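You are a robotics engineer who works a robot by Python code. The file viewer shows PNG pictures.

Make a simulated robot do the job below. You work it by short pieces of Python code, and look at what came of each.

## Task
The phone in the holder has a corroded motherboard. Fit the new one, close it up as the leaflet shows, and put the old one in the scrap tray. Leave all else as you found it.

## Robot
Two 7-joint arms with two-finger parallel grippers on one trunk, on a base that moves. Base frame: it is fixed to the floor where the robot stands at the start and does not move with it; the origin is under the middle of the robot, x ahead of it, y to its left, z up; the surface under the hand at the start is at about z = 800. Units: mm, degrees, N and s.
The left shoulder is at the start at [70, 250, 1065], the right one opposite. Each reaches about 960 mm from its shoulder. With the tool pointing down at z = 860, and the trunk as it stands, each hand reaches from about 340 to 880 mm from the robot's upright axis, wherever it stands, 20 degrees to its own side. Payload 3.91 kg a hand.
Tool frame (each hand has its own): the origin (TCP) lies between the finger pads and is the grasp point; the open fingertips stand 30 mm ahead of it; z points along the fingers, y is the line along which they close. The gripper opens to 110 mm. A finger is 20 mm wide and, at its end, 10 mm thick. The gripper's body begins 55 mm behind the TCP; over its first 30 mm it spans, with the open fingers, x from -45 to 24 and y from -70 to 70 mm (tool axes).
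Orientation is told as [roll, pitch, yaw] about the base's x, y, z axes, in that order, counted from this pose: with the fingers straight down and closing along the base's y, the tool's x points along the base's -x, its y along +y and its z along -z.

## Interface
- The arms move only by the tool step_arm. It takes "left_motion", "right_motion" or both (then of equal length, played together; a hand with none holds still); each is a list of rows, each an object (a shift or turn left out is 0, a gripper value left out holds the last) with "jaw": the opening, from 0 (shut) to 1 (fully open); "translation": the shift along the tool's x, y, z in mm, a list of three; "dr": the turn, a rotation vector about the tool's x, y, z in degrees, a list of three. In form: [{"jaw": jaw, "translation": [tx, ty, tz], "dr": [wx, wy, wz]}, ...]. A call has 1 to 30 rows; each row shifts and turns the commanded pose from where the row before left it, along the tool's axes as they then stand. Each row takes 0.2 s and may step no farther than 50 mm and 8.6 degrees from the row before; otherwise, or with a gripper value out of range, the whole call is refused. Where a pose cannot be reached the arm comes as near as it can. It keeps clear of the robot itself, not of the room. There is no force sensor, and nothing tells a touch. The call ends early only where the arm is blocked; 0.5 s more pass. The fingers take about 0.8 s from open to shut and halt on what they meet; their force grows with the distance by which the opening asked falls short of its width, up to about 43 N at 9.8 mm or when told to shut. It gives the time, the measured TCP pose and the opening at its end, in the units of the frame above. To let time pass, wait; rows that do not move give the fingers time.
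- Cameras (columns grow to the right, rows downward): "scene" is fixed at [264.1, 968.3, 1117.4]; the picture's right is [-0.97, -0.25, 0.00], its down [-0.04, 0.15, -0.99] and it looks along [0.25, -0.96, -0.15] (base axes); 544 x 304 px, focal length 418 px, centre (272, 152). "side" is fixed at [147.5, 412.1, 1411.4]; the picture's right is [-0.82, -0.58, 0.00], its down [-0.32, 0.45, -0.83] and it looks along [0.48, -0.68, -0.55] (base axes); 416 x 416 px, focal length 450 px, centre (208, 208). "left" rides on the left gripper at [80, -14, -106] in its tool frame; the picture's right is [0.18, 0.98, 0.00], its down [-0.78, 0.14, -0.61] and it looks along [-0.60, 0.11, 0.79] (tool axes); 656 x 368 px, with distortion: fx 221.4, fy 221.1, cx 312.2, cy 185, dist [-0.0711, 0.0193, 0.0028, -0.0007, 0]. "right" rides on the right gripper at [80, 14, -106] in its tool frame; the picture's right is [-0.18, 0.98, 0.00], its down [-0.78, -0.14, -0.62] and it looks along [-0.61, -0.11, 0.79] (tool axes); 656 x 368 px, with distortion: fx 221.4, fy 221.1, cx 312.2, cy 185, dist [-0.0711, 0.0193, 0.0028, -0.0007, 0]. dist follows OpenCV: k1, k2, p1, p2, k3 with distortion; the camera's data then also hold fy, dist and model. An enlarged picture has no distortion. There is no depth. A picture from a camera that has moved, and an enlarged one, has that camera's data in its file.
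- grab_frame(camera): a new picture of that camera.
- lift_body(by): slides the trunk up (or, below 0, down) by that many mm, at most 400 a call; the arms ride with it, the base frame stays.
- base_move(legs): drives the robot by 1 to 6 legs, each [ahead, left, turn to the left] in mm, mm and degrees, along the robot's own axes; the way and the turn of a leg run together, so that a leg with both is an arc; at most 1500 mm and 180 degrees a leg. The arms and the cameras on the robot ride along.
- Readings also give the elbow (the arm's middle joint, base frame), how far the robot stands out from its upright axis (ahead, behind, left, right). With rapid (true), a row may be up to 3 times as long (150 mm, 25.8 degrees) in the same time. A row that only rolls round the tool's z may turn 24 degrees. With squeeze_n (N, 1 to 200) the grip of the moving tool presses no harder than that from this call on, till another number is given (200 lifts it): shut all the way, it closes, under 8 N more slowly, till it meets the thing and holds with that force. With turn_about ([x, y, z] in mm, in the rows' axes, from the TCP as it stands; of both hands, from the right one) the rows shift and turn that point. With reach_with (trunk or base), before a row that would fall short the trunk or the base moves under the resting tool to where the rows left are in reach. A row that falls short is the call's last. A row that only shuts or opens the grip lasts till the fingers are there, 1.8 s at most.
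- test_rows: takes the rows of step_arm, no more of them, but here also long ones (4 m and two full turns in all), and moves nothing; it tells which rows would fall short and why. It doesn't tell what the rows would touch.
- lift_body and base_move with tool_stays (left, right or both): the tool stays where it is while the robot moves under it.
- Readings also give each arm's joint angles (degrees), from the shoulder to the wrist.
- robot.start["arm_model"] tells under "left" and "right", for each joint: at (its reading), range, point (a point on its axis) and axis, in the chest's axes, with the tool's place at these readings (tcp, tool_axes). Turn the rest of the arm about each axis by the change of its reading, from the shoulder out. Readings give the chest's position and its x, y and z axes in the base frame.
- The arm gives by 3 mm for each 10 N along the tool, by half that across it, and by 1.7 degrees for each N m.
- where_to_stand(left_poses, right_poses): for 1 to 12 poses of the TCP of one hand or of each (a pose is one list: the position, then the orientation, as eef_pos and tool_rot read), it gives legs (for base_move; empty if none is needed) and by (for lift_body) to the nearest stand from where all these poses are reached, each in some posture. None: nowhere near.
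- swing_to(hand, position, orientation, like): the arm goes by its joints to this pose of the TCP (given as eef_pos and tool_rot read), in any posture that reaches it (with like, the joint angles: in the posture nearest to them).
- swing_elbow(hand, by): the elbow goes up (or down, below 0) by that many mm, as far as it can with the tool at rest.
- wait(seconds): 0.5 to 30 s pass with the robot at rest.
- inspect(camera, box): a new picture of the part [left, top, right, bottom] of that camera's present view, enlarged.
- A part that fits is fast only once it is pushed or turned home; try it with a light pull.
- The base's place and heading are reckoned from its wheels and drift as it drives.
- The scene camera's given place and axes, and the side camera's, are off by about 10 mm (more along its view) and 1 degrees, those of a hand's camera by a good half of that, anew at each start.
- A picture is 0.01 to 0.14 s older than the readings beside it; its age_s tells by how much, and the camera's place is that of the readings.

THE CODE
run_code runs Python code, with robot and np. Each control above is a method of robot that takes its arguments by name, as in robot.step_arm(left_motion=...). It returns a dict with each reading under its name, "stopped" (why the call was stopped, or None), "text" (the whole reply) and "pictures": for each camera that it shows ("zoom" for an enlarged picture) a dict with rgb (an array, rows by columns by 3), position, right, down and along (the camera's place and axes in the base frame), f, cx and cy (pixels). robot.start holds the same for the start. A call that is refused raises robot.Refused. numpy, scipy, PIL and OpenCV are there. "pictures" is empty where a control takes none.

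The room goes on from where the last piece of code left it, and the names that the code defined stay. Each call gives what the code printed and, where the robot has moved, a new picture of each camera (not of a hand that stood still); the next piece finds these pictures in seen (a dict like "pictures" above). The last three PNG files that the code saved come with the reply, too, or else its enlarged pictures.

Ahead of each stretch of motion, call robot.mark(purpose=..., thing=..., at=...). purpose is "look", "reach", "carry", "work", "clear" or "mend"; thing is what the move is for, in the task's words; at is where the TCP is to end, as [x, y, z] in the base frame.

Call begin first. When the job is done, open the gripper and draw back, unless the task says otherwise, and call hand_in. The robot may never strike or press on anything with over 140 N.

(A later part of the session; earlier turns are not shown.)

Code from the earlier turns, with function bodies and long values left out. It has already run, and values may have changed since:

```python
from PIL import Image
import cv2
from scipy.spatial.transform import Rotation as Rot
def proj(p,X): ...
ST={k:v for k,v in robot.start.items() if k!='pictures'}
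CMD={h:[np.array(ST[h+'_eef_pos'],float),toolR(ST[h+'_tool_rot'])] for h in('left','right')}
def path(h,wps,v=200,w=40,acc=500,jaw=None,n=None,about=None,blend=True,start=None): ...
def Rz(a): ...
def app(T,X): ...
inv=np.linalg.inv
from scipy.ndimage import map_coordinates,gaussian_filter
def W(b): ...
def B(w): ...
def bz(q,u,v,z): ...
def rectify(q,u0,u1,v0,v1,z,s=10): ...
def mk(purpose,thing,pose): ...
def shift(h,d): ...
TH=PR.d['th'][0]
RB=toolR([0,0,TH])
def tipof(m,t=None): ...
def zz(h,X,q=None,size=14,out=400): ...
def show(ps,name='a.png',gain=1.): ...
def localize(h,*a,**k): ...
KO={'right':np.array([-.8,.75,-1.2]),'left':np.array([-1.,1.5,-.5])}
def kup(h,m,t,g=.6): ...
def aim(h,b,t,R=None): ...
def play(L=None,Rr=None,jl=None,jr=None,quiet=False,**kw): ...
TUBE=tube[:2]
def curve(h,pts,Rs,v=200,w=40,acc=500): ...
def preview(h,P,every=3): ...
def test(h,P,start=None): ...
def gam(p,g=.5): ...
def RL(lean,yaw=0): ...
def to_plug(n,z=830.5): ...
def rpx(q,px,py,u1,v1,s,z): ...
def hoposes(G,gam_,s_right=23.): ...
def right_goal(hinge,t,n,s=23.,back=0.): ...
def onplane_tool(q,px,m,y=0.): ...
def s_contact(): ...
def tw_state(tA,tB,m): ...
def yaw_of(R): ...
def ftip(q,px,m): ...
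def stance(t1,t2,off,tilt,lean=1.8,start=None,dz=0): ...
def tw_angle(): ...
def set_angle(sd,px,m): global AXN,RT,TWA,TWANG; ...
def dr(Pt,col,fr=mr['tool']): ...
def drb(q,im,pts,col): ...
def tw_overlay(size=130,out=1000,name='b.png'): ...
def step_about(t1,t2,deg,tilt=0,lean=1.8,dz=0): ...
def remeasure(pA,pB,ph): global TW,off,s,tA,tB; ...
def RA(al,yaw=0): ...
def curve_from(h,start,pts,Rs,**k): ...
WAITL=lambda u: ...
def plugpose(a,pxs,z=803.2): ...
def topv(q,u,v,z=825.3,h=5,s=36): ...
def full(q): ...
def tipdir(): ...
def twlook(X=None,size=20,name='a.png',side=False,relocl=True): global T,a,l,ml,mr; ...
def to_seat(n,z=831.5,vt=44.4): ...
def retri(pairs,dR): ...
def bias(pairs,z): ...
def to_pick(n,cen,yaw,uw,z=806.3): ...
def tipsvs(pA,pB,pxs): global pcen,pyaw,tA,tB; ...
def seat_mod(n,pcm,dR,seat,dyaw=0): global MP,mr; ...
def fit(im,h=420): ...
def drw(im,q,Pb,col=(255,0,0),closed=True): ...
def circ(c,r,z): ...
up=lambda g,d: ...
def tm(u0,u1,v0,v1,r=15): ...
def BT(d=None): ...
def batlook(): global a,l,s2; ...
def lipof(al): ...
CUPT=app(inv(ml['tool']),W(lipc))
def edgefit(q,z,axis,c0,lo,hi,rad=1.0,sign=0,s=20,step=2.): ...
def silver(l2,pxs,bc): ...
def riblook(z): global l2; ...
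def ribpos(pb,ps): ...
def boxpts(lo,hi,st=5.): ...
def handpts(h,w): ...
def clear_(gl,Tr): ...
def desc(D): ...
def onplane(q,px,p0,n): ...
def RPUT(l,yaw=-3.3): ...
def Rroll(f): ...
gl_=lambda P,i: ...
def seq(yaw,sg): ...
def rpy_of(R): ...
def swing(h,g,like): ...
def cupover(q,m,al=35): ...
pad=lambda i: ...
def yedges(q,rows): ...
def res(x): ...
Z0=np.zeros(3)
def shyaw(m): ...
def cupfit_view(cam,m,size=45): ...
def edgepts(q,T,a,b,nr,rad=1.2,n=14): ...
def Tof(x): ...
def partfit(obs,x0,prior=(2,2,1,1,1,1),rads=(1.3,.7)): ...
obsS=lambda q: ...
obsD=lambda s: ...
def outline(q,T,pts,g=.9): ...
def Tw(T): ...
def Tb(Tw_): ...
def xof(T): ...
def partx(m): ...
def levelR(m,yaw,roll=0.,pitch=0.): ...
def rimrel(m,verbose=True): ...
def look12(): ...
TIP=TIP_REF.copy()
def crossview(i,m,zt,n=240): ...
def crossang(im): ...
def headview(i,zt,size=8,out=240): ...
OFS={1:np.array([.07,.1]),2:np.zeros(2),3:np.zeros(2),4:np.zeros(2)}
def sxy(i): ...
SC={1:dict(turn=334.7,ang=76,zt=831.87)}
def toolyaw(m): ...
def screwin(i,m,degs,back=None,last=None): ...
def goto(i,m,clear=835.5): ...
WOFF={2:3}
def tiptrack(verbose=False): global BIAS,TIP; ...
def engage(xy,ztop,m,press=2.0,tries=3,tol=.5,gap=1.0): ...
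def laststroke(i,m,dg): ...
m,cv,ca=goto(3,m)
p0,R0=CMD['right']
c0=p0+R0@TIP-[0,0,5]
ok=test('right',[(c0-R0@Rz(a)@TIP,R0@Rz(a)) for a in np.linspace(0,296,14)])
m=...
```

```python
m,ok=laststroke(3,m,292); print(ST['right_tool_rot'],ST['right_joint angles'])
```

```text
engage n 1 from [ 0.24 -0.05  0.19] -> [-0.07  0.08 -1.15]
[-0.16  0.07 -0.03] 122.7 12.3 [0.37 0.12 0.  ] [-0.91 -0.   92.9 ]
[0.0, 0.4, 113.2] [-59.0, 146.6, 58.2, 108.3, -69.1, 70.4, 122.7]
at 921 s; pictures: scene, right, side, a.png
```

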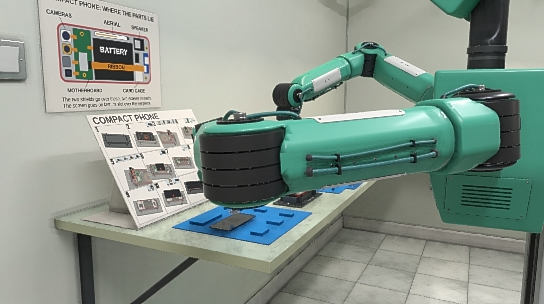

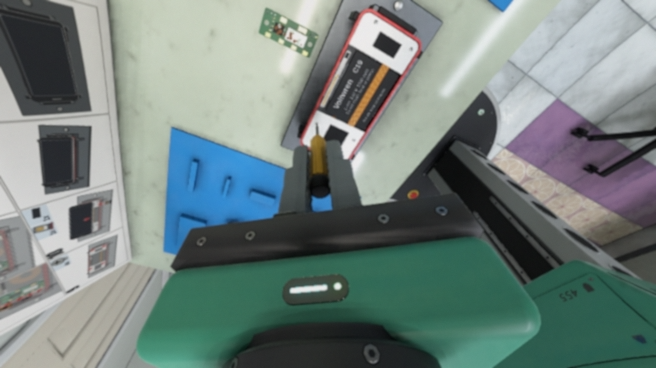

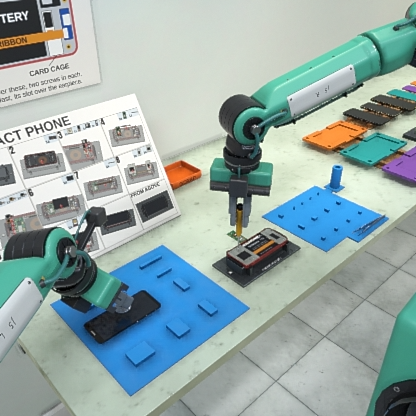

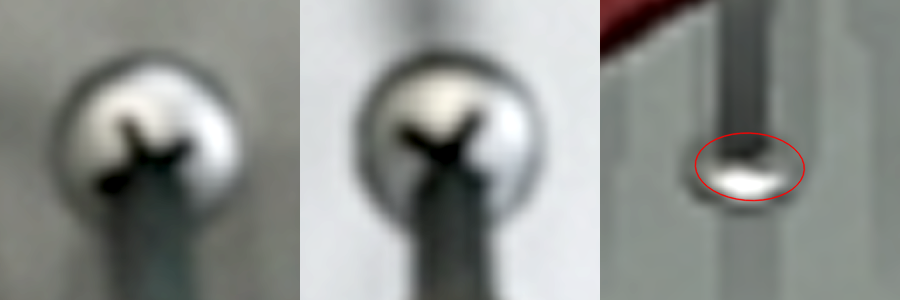

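```python
SC[3]['done']=True; h='right'
RT=Rz(180)@RB; RT=RT@Rot.from_rotvec([0,np.arctan2(-TIP[0]+.3,92.9),0]).as_matrix()
KO[h]=np.array([0.,0.5,1.5]); p0,R0=CMD[h]
P1=path(h,[shift(h,[0,0,12])],v=50); keep=CMD[h]; CMD[h]=list(P1[-1])
g=aim(h,[*TUBE[:2],866],TIP,RT)
P2=curve(h,[aim(h,[24,10,868],TIP,R0)[0],aim(h,[54,-340,882],TIP,RT)[0],g[0]],[(.1,R0),(.85,RT),(1,RT)],v=200,w=36,acc=350); CMD[h]=keep
P=P1+P2; print(len(P),[B(p+R@TIP).round(0).tolist() for p,R in P]); preview(h,P,3)
```

```text
16 [[21.0, 37.0, 833.0], [21.0, 37.0, 839.0], [21.0, 33.0, 843.0], [23.0, 19.0, 856.0], [26.0, -9.0, 867.0], [29.0, -47.0, 869.0], [32.0, -85.0, 870.0], [35.0, -123.0, 872.0], [38.0, -161.0, 873.0], [42.0, -199.0, 875.0], [45.0, -237.0, 876.0], [48.0, -274.0, 878.0], [52.0, -312.0, 879.0], [54.0, -343.0, 877.0], [55.0, -360.0, 868.0], [55.0, -365.0, 864.0]]
every row is in reach
[-59. 147.  58. 107. -69.  70. 122.] 0.0 [ 21.  36. 925.] [[-135.0, -280.0, 1231.0], [21.0, 35.0, 1115.0]]
[-57. 144.  59. 107. -67.  73. 119.] 0.0 [ 23.  18. 949.] [[-149.0, -296.0, 1237.0], [23.0, 17.0, 1139.0]]
[-55. 131.  58. 108. -70.  79.  93.] 0.0 [ 32. -86. 963.] [[-199.0, -369.0, 1214.0], [32.0, -86.0, 1153.0]]
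[-53. 119.  56. 104. -74.  85.  59.] 0.0 [  42. -199.  968.] [[-254.0, -424.0, 1181.0], [40.0, -199.0, 1158.0]]
[-52. 111.  56.  95. -77.  90.  25.] 0.0 [  51. -312.  972.] [[-294.0, -452.0, 1154.0], [49.0, -312.0, 1162.0]]
[-53. 108.  55.  90. -79.  90.  18.] 0.0 [  54. -365.  957.] [[-306.0, -460.0, 1141.0], [52.0, -365.0, 1147.0]]
at 921 s; pictures: scene, side
```

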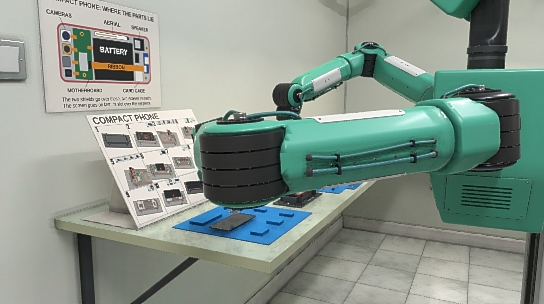

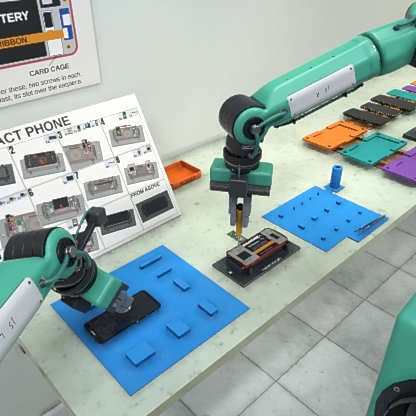

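```python
mk('carry','screwdriver',aim(h,[*TUBE[:2],802.6],TIP,RT)); play(Rr=P); m=localize(h); tiptrack(True); print(tipof(m),B(m['tool'][:3,3]))
q=zz(h,[*TUBE[:2],860],m,45,500); s=zz('side',[*TUBE[:2],865],None,45,500); ims=[]
for k in(q,s):
    im=gam(k,.8).copy(); drw(im,k,circ(TUBE[:2],7.7,860)); drw(im,k,circ(tipof(m)[:2],6.5,860),(0,255,0)); ims.append(im)
show(ims)
qq=zz('side',[0,0,830],None,150,1000); Image.fromarray(gam(qq,.9)).save('b.png')
```

```text
right t 925.5 pos [ 470.  -621.3  961.9] rot [0.2, 1.1, 168.4] w 12.3 err [-3.2  0.8  4.3] [-0.29 -0.3  -0.18] q [-44.5, 109.2, 45.5, 91.2, -77.2, 87.9, 18.3]
right loc n 21 0 83 med 0.09 None 0.11 sd 0.08 B [  55.9  -362.17  961.91] -cmd [1.49 2.73 4.48] [-0.49 -0.32  0.15]
  tip [-0.53  0.02 92.9 ] score 1.0 
[  57.09888127 -362.8907026   869.01862028] [  55.89651212 -362.16895606  961.90955419]
at 926 s; pictures: scene, right, side, a.png, b.png
```

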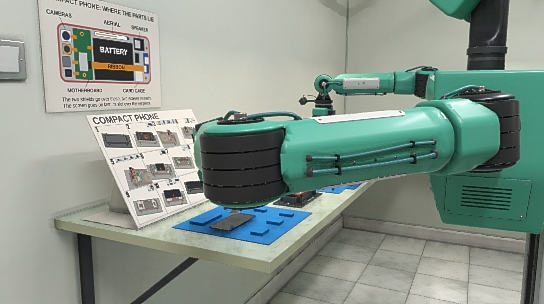

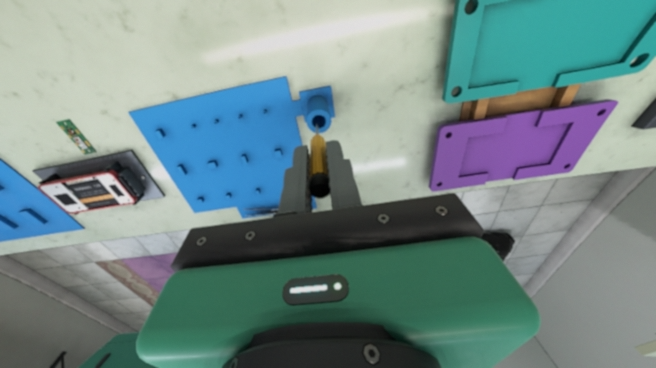

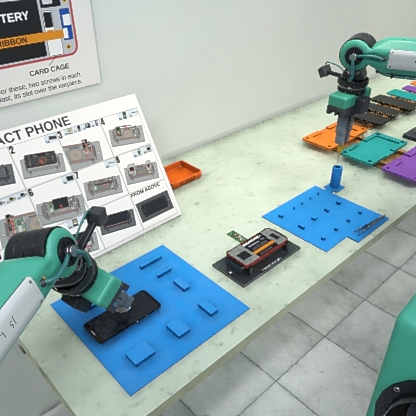

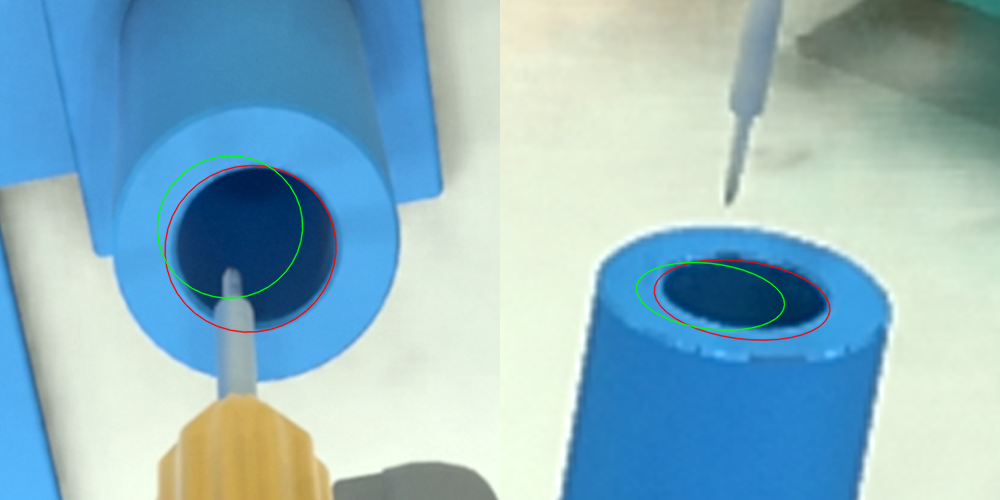

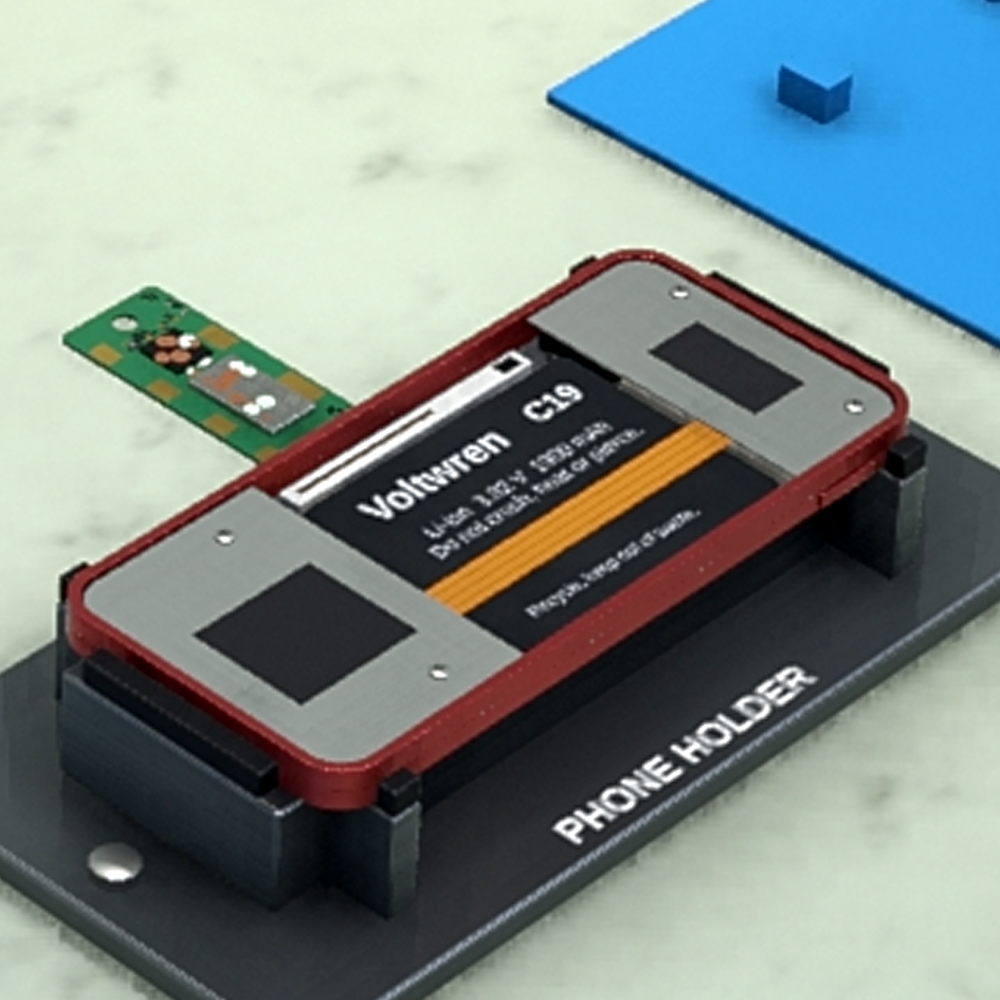

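```python
kup(h,m,TIP,.9); R4=Rot.from_rotvec(Rz(TH)@np.radians([.45,.6,0])).as_matrix()@CMD[h][1]
g0=aim(h,[55.1,-364.7,858],TIP,R4); g=aim(h,[55.1,-364.7,835],TIP,R4)
play(Rr=path(h,[g0,g],v=50,acc=150)); m=localize(h); print(tipof(m).round(2),B(m['tool'][:3,3]).round(2))
q=zz(h,[*TUBE[:2],860],m,45,500); s=zz('side',[*TUBE[:2],865],None,45,500); show([gam(q,.8),gam(s,.8)])
```

```text
right t 927.0 pos [ 468.7 -623.9  927.5] rot [0.1, 0.3, 168.4] w 12.3 err [-3.3  0.3  3.6] [-0.64 -0.03 -0.18] q [-47.0, 108.9, 43.6, 91.5, -77.5, 84.3, 18.0]
right loc n 21 0 60 med 0.07 None 0.12 sd 0.07 B [  55.44 -364.28  927.63] -cmd [1.86 2.98 3.92] [-0.7  -0.2   0.15]
[  55.47 -364.54  834.73] [  55.44 -364.28  927.63]
at 927 s; pictures: scene, right, side, a.png
```

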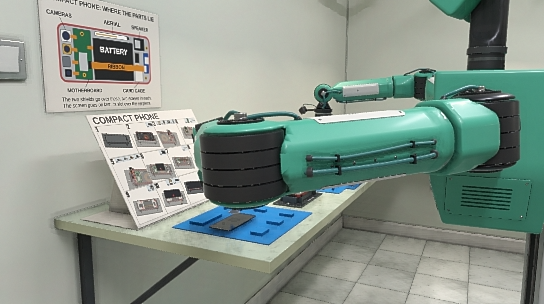

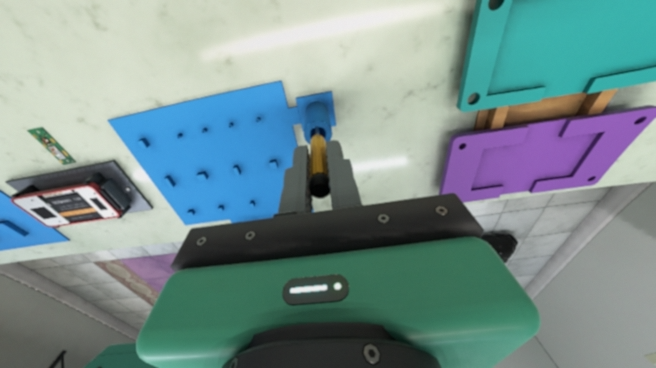

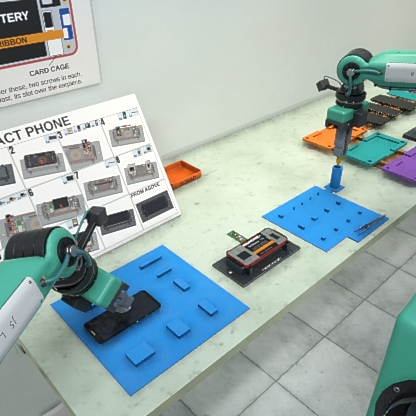

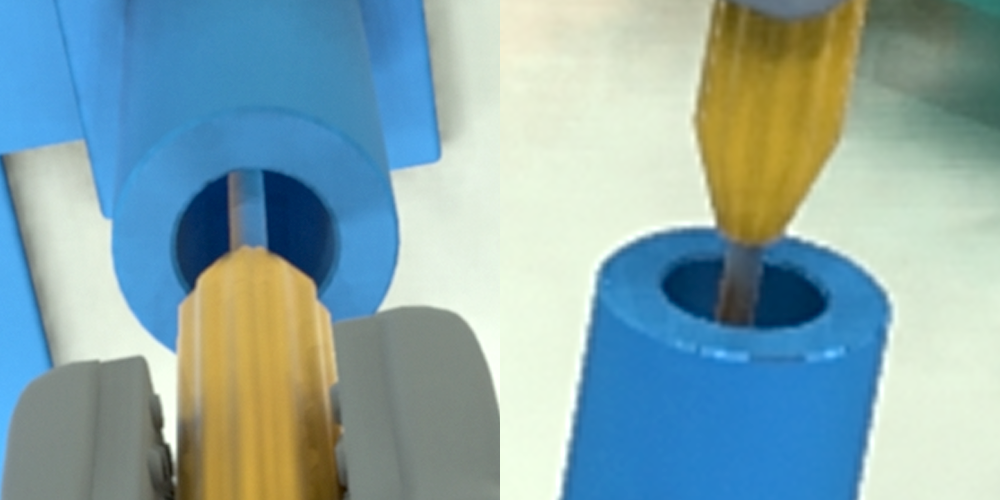

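```python
g0=shift(h,[-.3,-.7,-6]); g=shift(h,[-.3,-.7,-31.8])
play(Rr=path(h,[g0,g],v=40,acc=150)); m=localize(h); print(tipof(m).round(2),B(m['tool'][:3,3]).round(2))
q=zz(h,[*TUBE[:2],860],m,45,500); s=zz('side',[*TUBE[:2],850],None,120,500); show([gam(q,.8),gam(s,.8)])
```

```text
right t 929.0 pos [ 467.  -625.9  895.6] rot [-0.2, 0.4, 168.4] w 12.3 err [-4.5 -1.   3.5] [-0.37 -0.18 -0.18] q [-49.2, 108.8, 41.1, 91.8, -78.0, 79.6, 17.8]
right loc n 19 0 51 med 0.06 None 0.07 sd 0.07 B [  54.73 -365.74  895.48] -cmd [1.47 2.22 3.57] [-0.51 -0.22  0.14]
[  54.8  -365.68  802.58] [  54.73 -365.74  895.48]
at 929 s; pictures: scene, right, side, a.png
```

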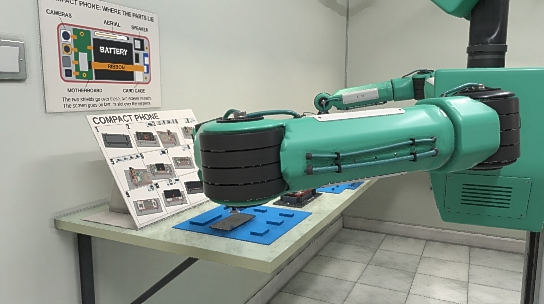

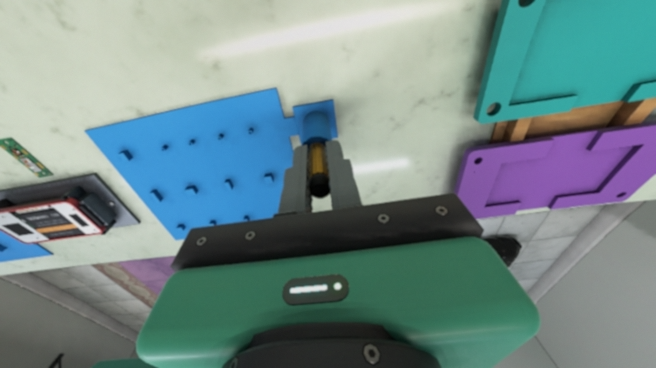

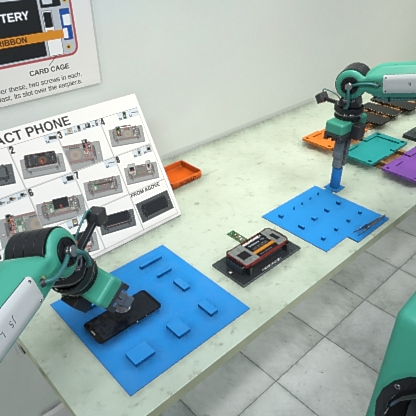

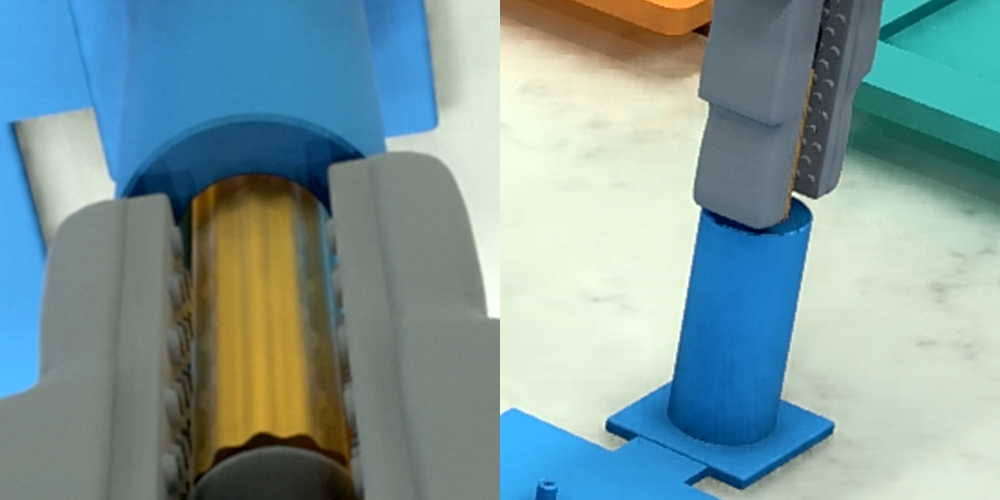

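```python
R180=Rz(180)@RB; KO[h]=np.array([1.,2.,3.])
g1=shift(h,[0,0,62]); mk('clear','screwdriver',g1)
P1=[tuple(CMD[h])]*2+path(h,[g1],v=110,acc=300); keep=CMD[h]; CMD[h]=list(g1)
g=aim(h,[69,-175,925],Z0,R180); P2=curve(h,[aim(h,[58,-320,965],Z0,R180)[0],g[0]],[(1,R180)],v=180,acc=350); CMD[h]=keep
print([B(p).round(0).tolist() for p,R in P1+P2])
if test(h,P1+P2):
    play(Rr=P1,jr=[26,30],quiet=True); mk('reach','old motherboard',g); play(Rr=P2,jr=list(np.linspace(30,18,len(P2))))
mL=localize('left'); print(B(app(mL['tool'],CUPT)).round(2))
q=zz('left',[45,290,811.5],mL,150,1000); s=zz('side',[45,304,811.5],None,150,1000); Image.fromarray(gam(q,.6)).save('a.png'); Image.fromarray(gam(s,.6)).save('b.png')
Image.fromarray(gam(zz('side',[*TUBE[:2],860],None,140,500),.8)).save('c.png')
```

```text
[[53.0, -368.0, 892.0], [53.0, -368.0, 892.0], [53.0, -368.0, 897.0], [53.0, -368.0, 913.0], [53.0, -368.0, 933.0], [53.0, -368.0, 949.0], [53.0, -368.0, 954.0], [54.0, -363.0, 955.0], [55.0, -346.0, 958.0], [57.0, -318.0, 959.0], [60.0, -287.0, 952.0], [62.0, -256.0, 944.0], [64.0, -225.0, 935.0], [66.0, -198.0, 928.0], [68.0, -182.0, 923.0], [68.0, -177.0, 922.0]]
every row is in reach
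right t 933.6 pos [ 520.2 -442.   923.5] rot [0.4, 0.0, 168.5] w 17.9 err [-3.6 -1.4  1.4] [-0.41  0.13 -0.08] q [-52.0, 126.4, 45.9, 101.8, -71.4, 74.8, 40.7]
left loc n 13 0 3 med 0.05 None 0.1 sd 0.07 B [ 41.2  318.14 873.98] -cmd [0.28 3.39 1.28] [ 0.18 -0.03  0.52]
[ 43.95 304.83 832.64]
at 934 s; pictures: scene, right, side, a.png, b.png, c.png
```

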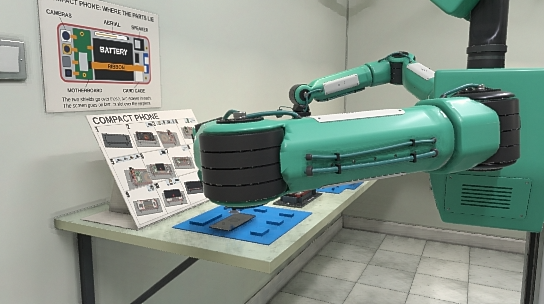

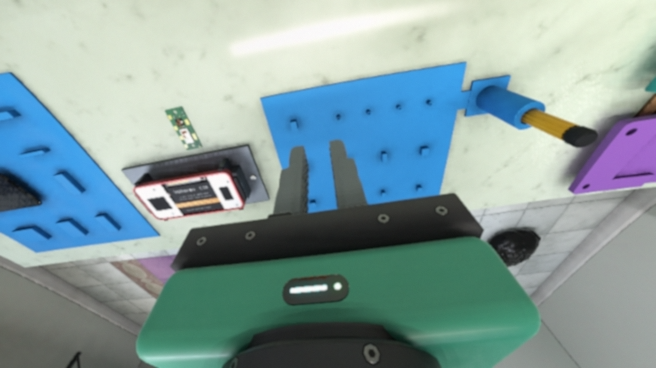

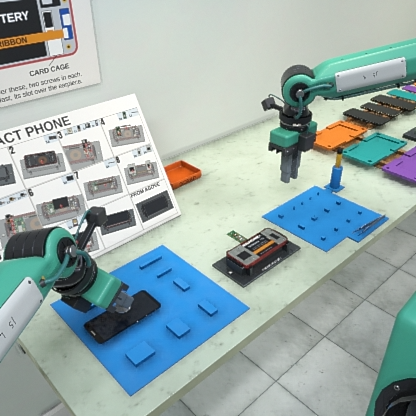

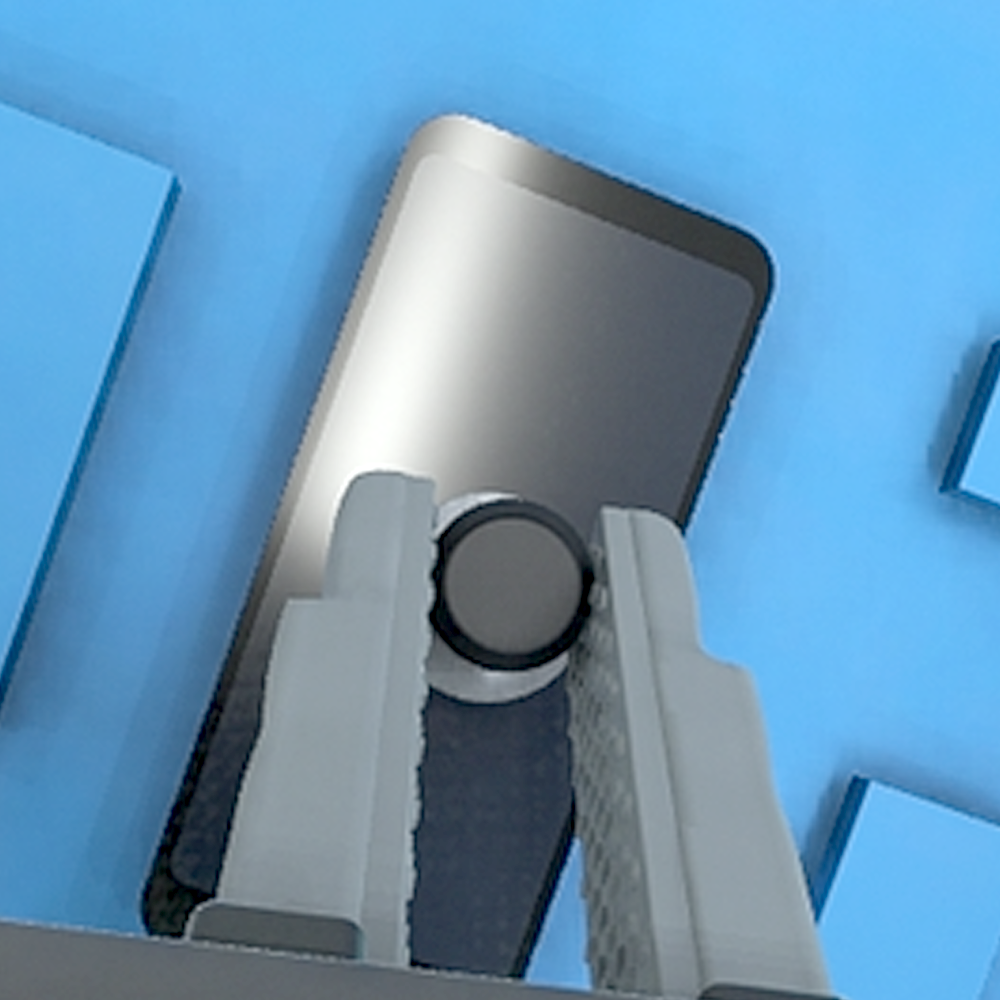

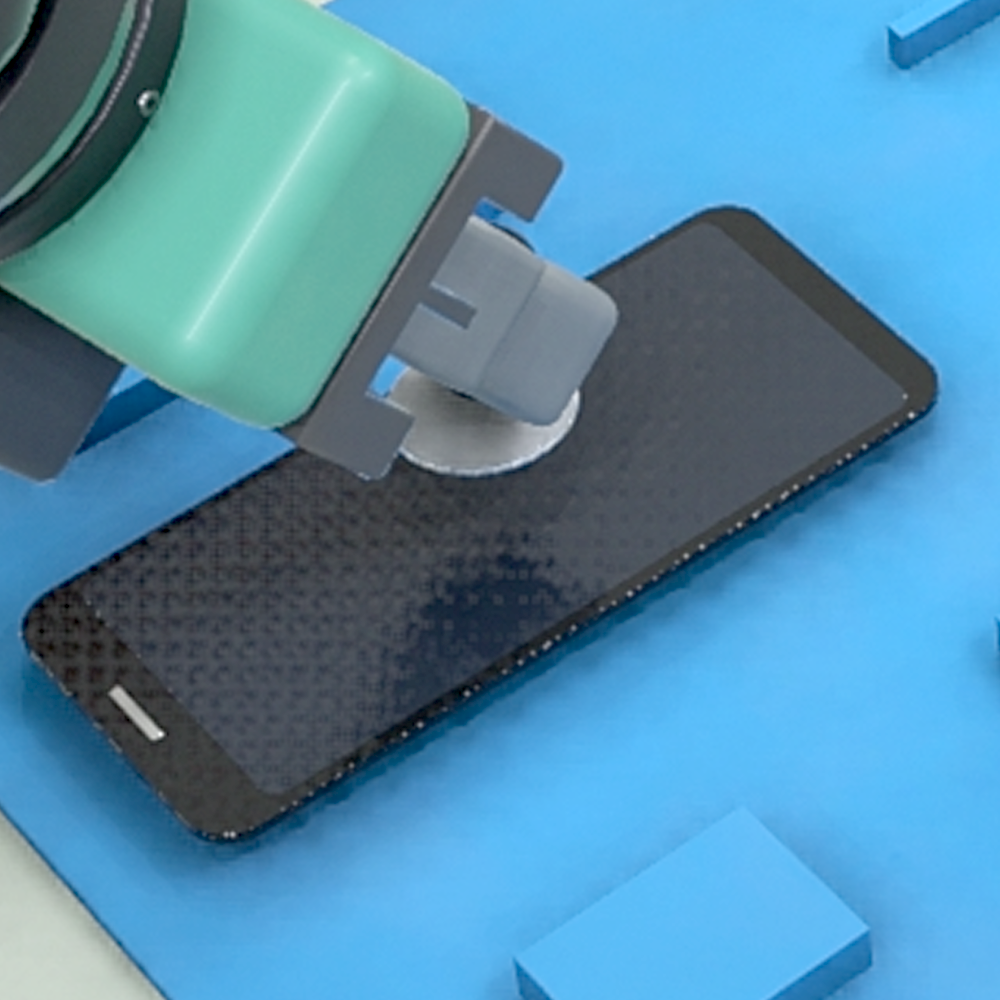

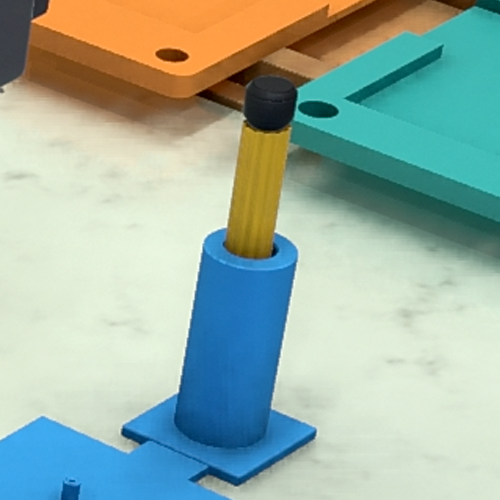

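```python
for z in(811.0,811.5,812.):
    print(z,'L +u',edgefit(q,z,0,74.5,250,355,1.8),'-u',edgefit(q,z,0,15.3,248,282,1.8),'end',edgefit(q,z,1,238.3,24,66,1.8))
    print('   S +u',edgefit(s,z,0,74.5,248,262,1.8),edgefit(s,z,0,74.5,330,360,1.8),'end',edgefit(s,z,1,238.3,24,66,1.8))
print(bz(s,110,695,811.5),bz(s,162,736,811.5), bz(s,100,745,811.5))
Image.fromarray(gam(rectify(s,5,85,228,380,811.5,7),.6)).save('a.png')
```

```text
811.0 L +u (np.float64(75.04), np.float64(-1.23), 46, 53) -u (np.float64(16.44), np.float64(-0.01), 14, 17) end (np.float64(238.88), np.float64(0.03), 17, 21)
   S +u (np.float64(75.7), np.float64(0.1), 7, 7) (np.float64(75.87), np.float64(-0.13), 15, 15) end (np.float64(238.9), np.float64(-0.13), 20, 21)
811.5 L +u (np.float64(75.0), np.float64(-1.24), 46, 53) -u (np.float64(16.53), np.float64(-0.05), 15, 17) end (np.float64(239.07), np.float64(0.01), 18, 21)
   S +u (np.float64(75.25), np.float64(-0.05), 7, 7) (np.float64(75.42), np.float64(-0.16), 15, 15) end (np.float64(239.18), np.float64(-0.09), 21, 21)
812.0 L +u (np.float64(74.95), np.float64(-1.24), 46, 53) -u (np.float64(16.65), np.float64(-0.01), 16, 17) end (np.float64(239.26), np.float64(0.01), 18, 21)
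   S +u (np.float64(74.79), np.float64(-0.2), 7, 7) (np.float64(74.95), np.float64(-0.16), 14, 15) end (np.float64(239.47), np.float64(-0.12), 21, 21)
[ 51.56888326 366.52198433 811.69823124] [ 39.83428227 365.02364849 811.69673527] [ 44.43666681 372.35858016 811.70091471]
at 934 s; pictures: a.png
```

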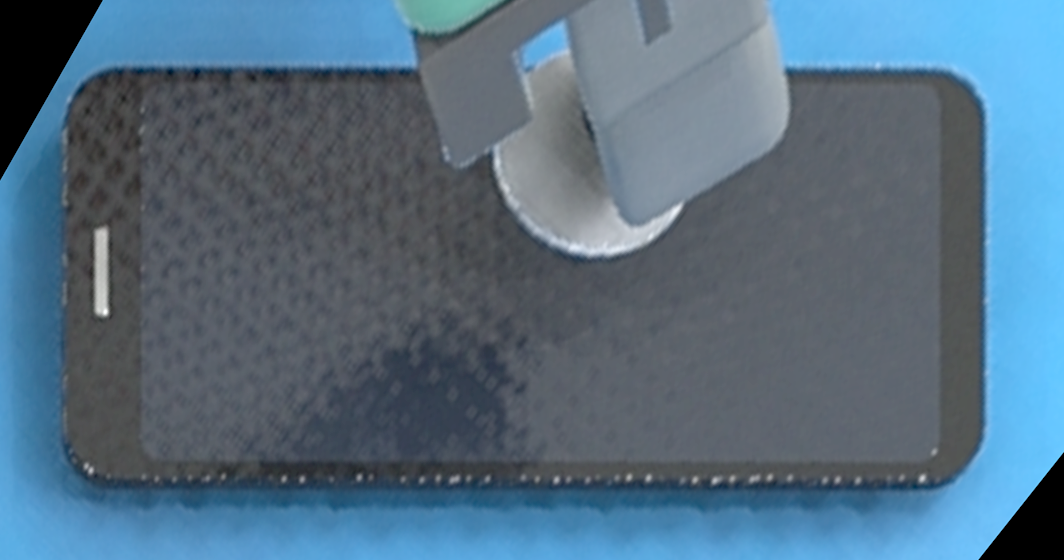

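```python
h='left'; kup(h,mL,CUPT,.9); xy=[45.9,304.6]
g0=aim(h,[*xy,815],CUPT); g=aim(h,[*xy,811.5-5.6],CUPT)
P=path(h,[g0],v=40,acc=200)+path(h,[g],v=16,start=g0)
mk('reach','screen',aim(h,[*xy,811.5],CUPT)); play(P+[P[-1]]); mL=localize(h); print(B(app(mL['tool'],CUPT)).round(2))
q=zz('left',[45,300,812],mL,90,700); show([cupover(q,mL),gam(zz('scene',[45,304,820],None,80,700),.8)])
```

```text
left t 935.4 pos [597.9  46.5 851.8] rot [-0.7, 35.3, 89.1] w 18.3 err [1.3 0.4 5.9] [-0.36 -0.48  0.27] q [82.6, 48.5, -88.7, 105.2, -78.7, 55.6, -31.6]
left loc n 14 0 2 med 0.06 None 0.13 sd 0.05 B [ 43.54 318.24 852.81] -cmd [0.7  3.71 6.77] [-0.21 -0.35  0.56]
[ 46.54 304.65 811.57]
at 935 s; pictures: scene, left, side, a.png
```

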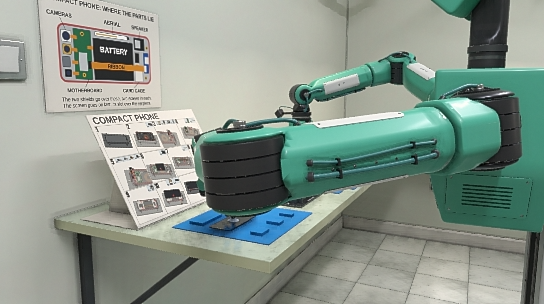

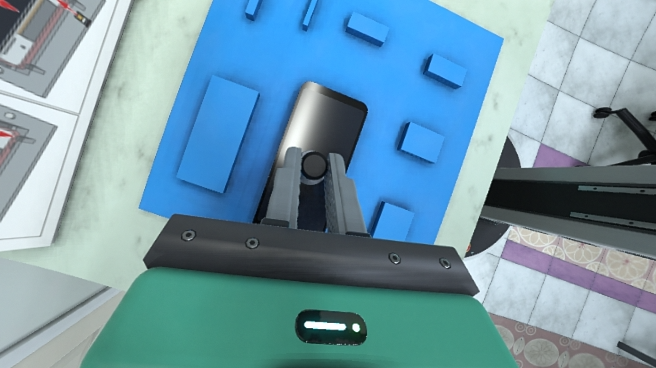

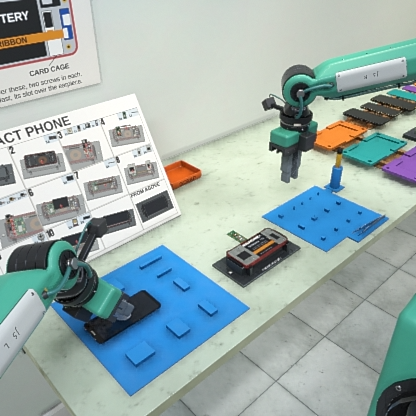

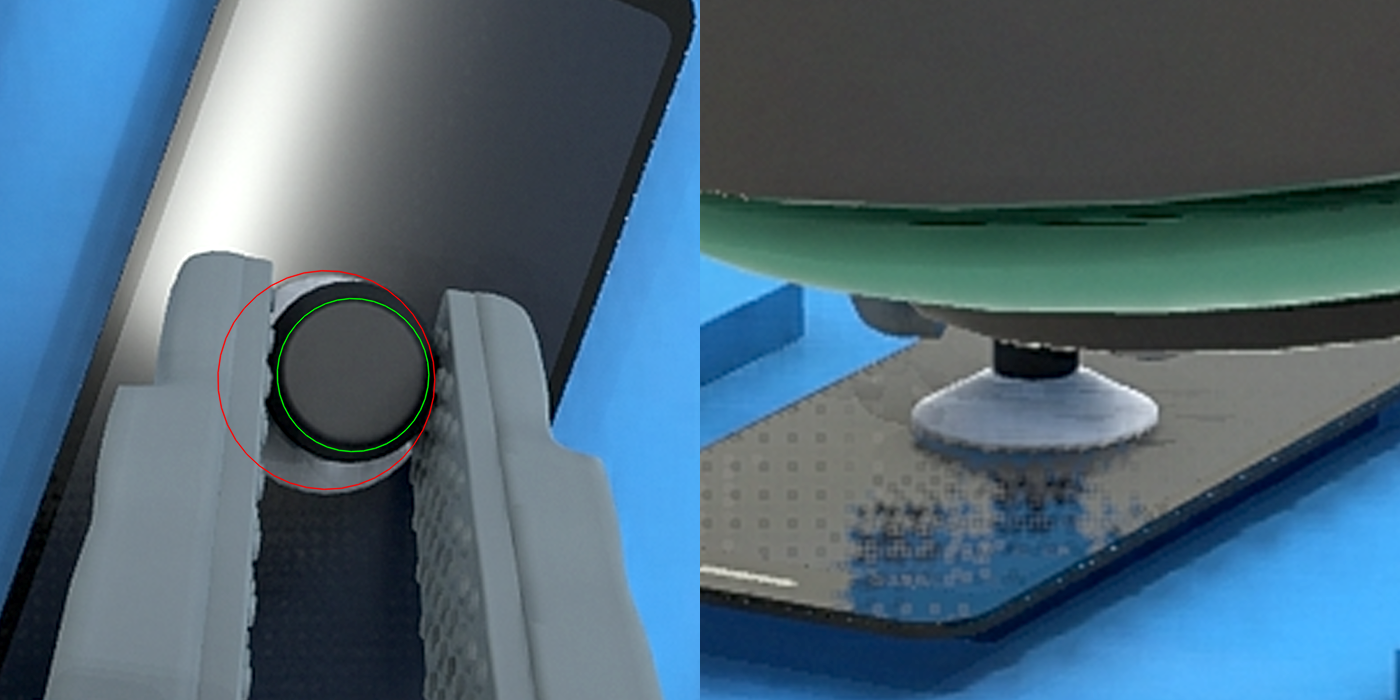

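```python
mP=mL
g=shift(h,[0,0,38]); mk('carry','screen',g)
play(path(h,[g],v=35,acc=60))
mL=localize(h); cb=B(app(mL['tool'],CUPT)); print(cb.round(2))
q=zz(h,cb+[0,-10,0],mL,150,1000); s=zz('side',cb,None,160,1000); sc=zz('scene',cb,None,120,900)
Image.fromarray(gam(q,.6)).save('a.png'); Image.fromarray(gam(s,.6)).save('b.png');Image.fromarray(gam(sc,.6)).save('c.png')
```

```text
left t 937.4 pos [596.7  45.4 885.1] rot [-0.2, 34.7, 89.2] w 18.3 err [ 0.1 -0.7  1.3] [ 0.25 -0.08  0.08] q [85.2, 48.6, -87.1, 106.0, -77.1, 58.8, -29.9]
left loc n 14 0 4 med 0.05 None 0.07 sd 0.07 B [ 42.82 317.46 884.67] -cmd [-0.07  3.    0.66] [ 0.21 -0.04  0.53]
[ 45.58 304.17 843.32]
at 937 s; pictures: scene, left, side, a.png, b.png, c.png
```

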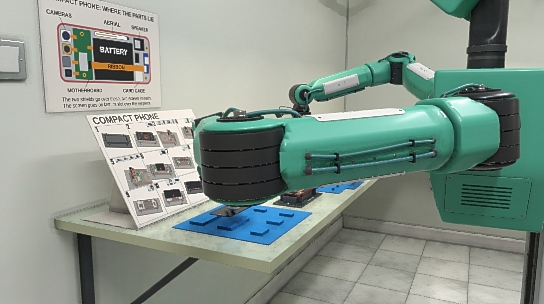

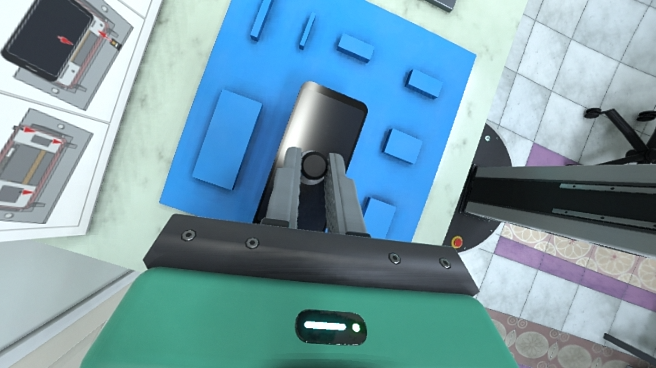

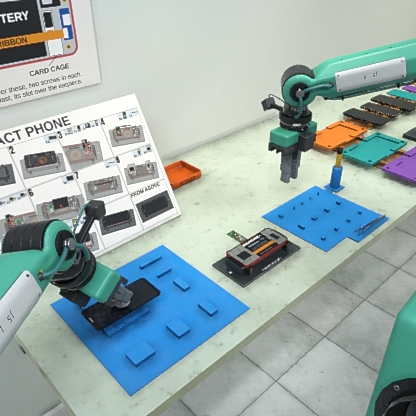

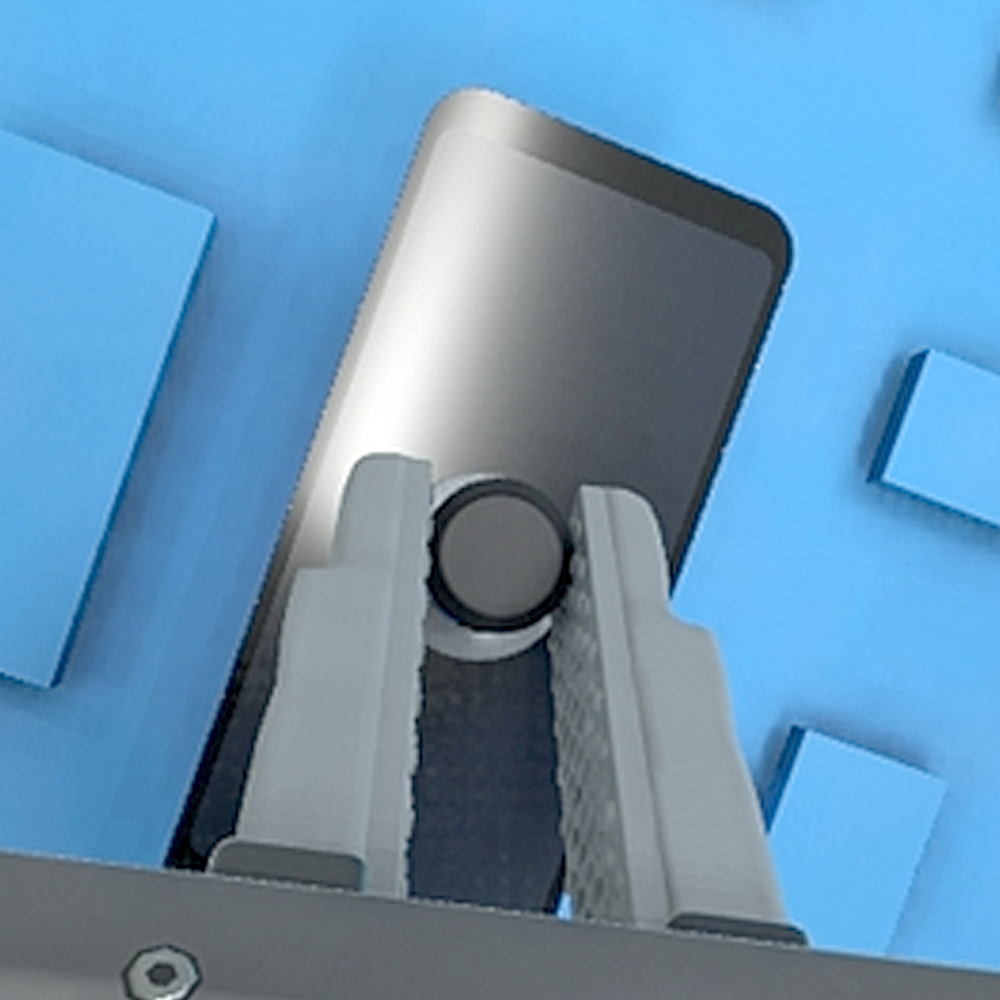

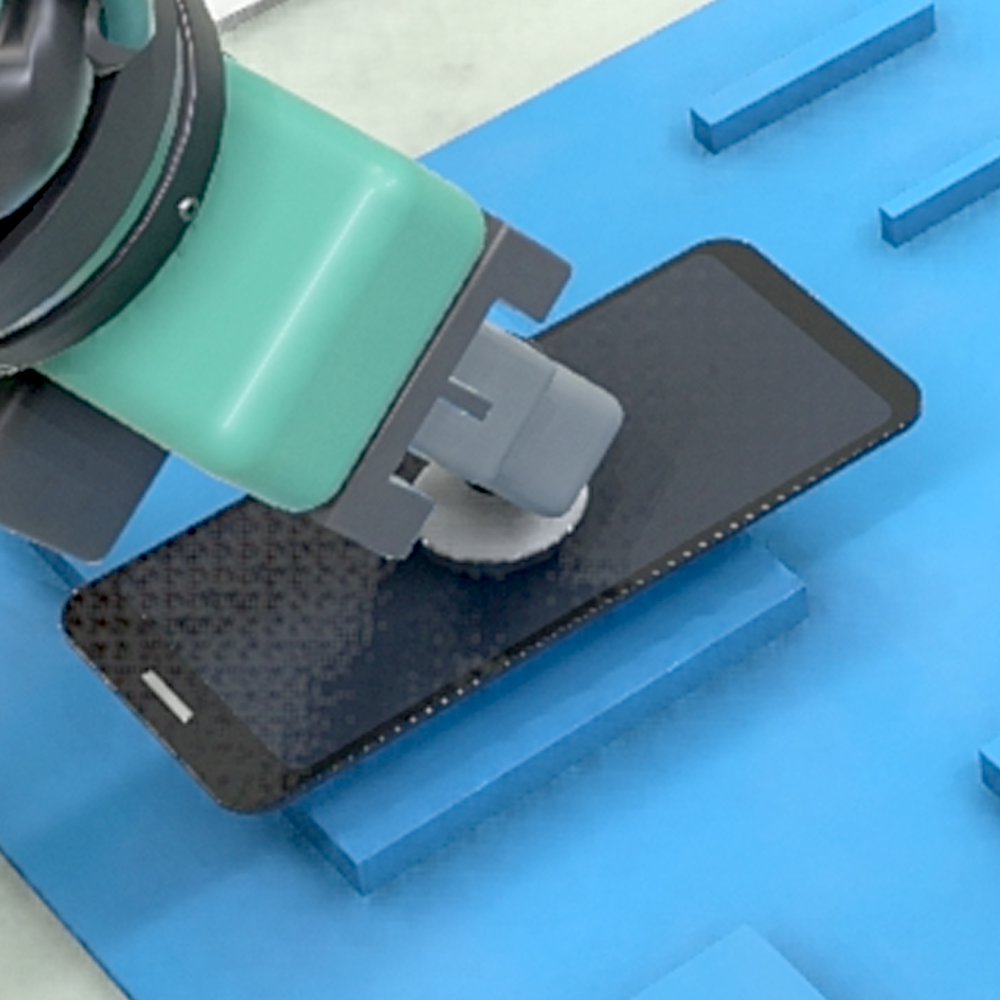

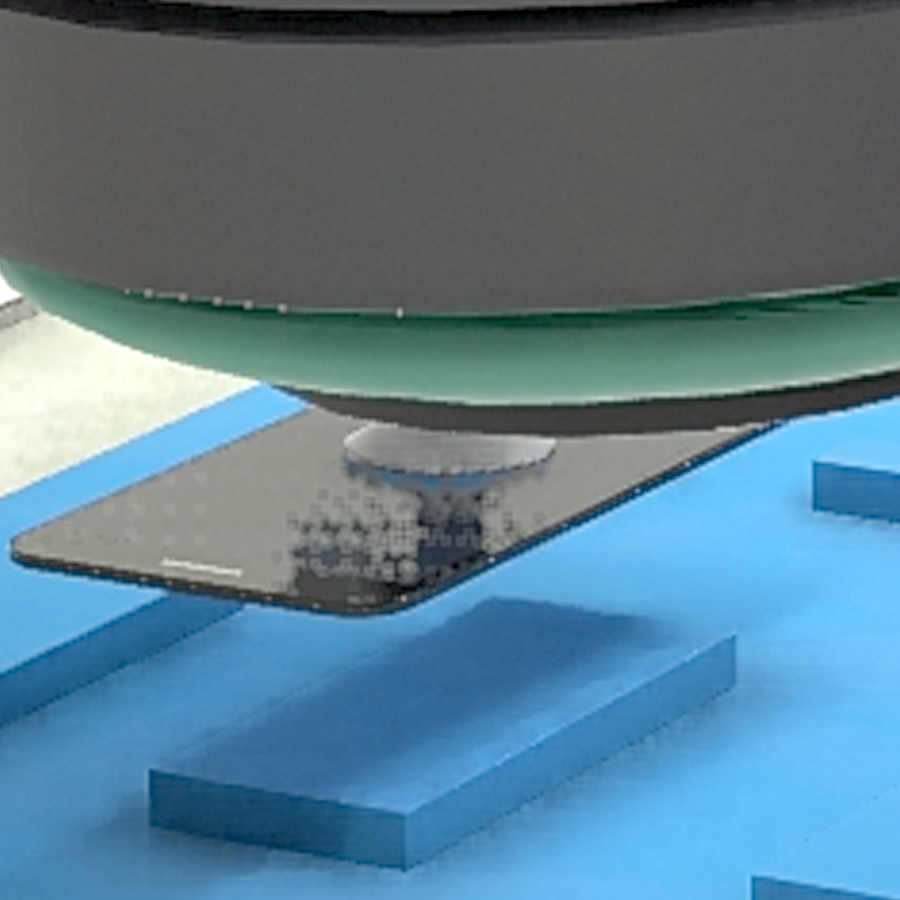

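```python
edgepts0=edgepts
def edgeblue(q,T,a,b,nr,rad=1.2,n=16):
    im=cv2.GaussianBlur(q['rgb'].astype(np.float32),(0,0),1.); bl=im[...,2]-im[...,0]; a,b,nr=map(lambda x:np.array(x,float),(a,b,nr)); ss=np.arange(-rad-.6,rad+.6,.03); out=[]
    for t in np.linspace(0,1,n):
        X=a+(b-a)*t+ss[:,None]*nr; uv=proj(q,W(X@T[:3,:3].T+T[:3,3])); c=map_coordinates(bl,[uv[:,1]-.5,uv[:,0]-.5],order=1); th=(c[:12].mean()+c[-12:].mean())/2; k=np.nonzero(c<th)[0][-1]; out.append(uv[k])
    return np.array(out)
SW,SL=29.27,65.8
edgepts=edgeblue
oq=lambda q:[(q,[SW,-56,0],[SW,45,0],[1,0,0],.1),(q,[-SW,-56,0],[-SW,-10,0],[-1,0,0],.1),(q,[-20,-SL,0],[20,-SL,0],[0,-1,0],.1)]
os_=lambda s:[(s,[SW,-56,0],[SW,-30,0],[1,0,0],.15),(s,[SW,36,0],[SW,56,0],[1,0,0],.15),(s,[-20,-SL,0],[20,-SL,0],[0,-1,0],.15)]
Tr=Tw(Tof([45.9,304.9,811.55,0,0,-.05])); x0=xof(Tb(mL['tool']@inv(mP['tool'])@Tr)); print(x0.round(2))
x=partfit(oq(q)+os_(s),x0,prior=(1,1,.5,.5,.5,1))
SCP=[[SW,-SL,0],[SW,SL,0],[-SW,SL,0],[-SW,-SL,0]]
show([cv2.resize(outline(k,Tof(x),SCP,.6),(750,750),interpolation=cv2.INTER_AREA) for k in(q,s)]); Image.fromarray(outline(sc,Tof(x),SCP,.6)).save('b.png'); edgepts=edgepts0
```

```text
[ 44.94 304.42 843.3    0.42   0.32  -0.08]
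fit [ 45.2  304.36 843.13   0.22   0.61  -0.23] [0.13, 0.03, 0.02, -0.0, 0.0, -0.09]
at 937 s; pictures: a.png, b.png
```

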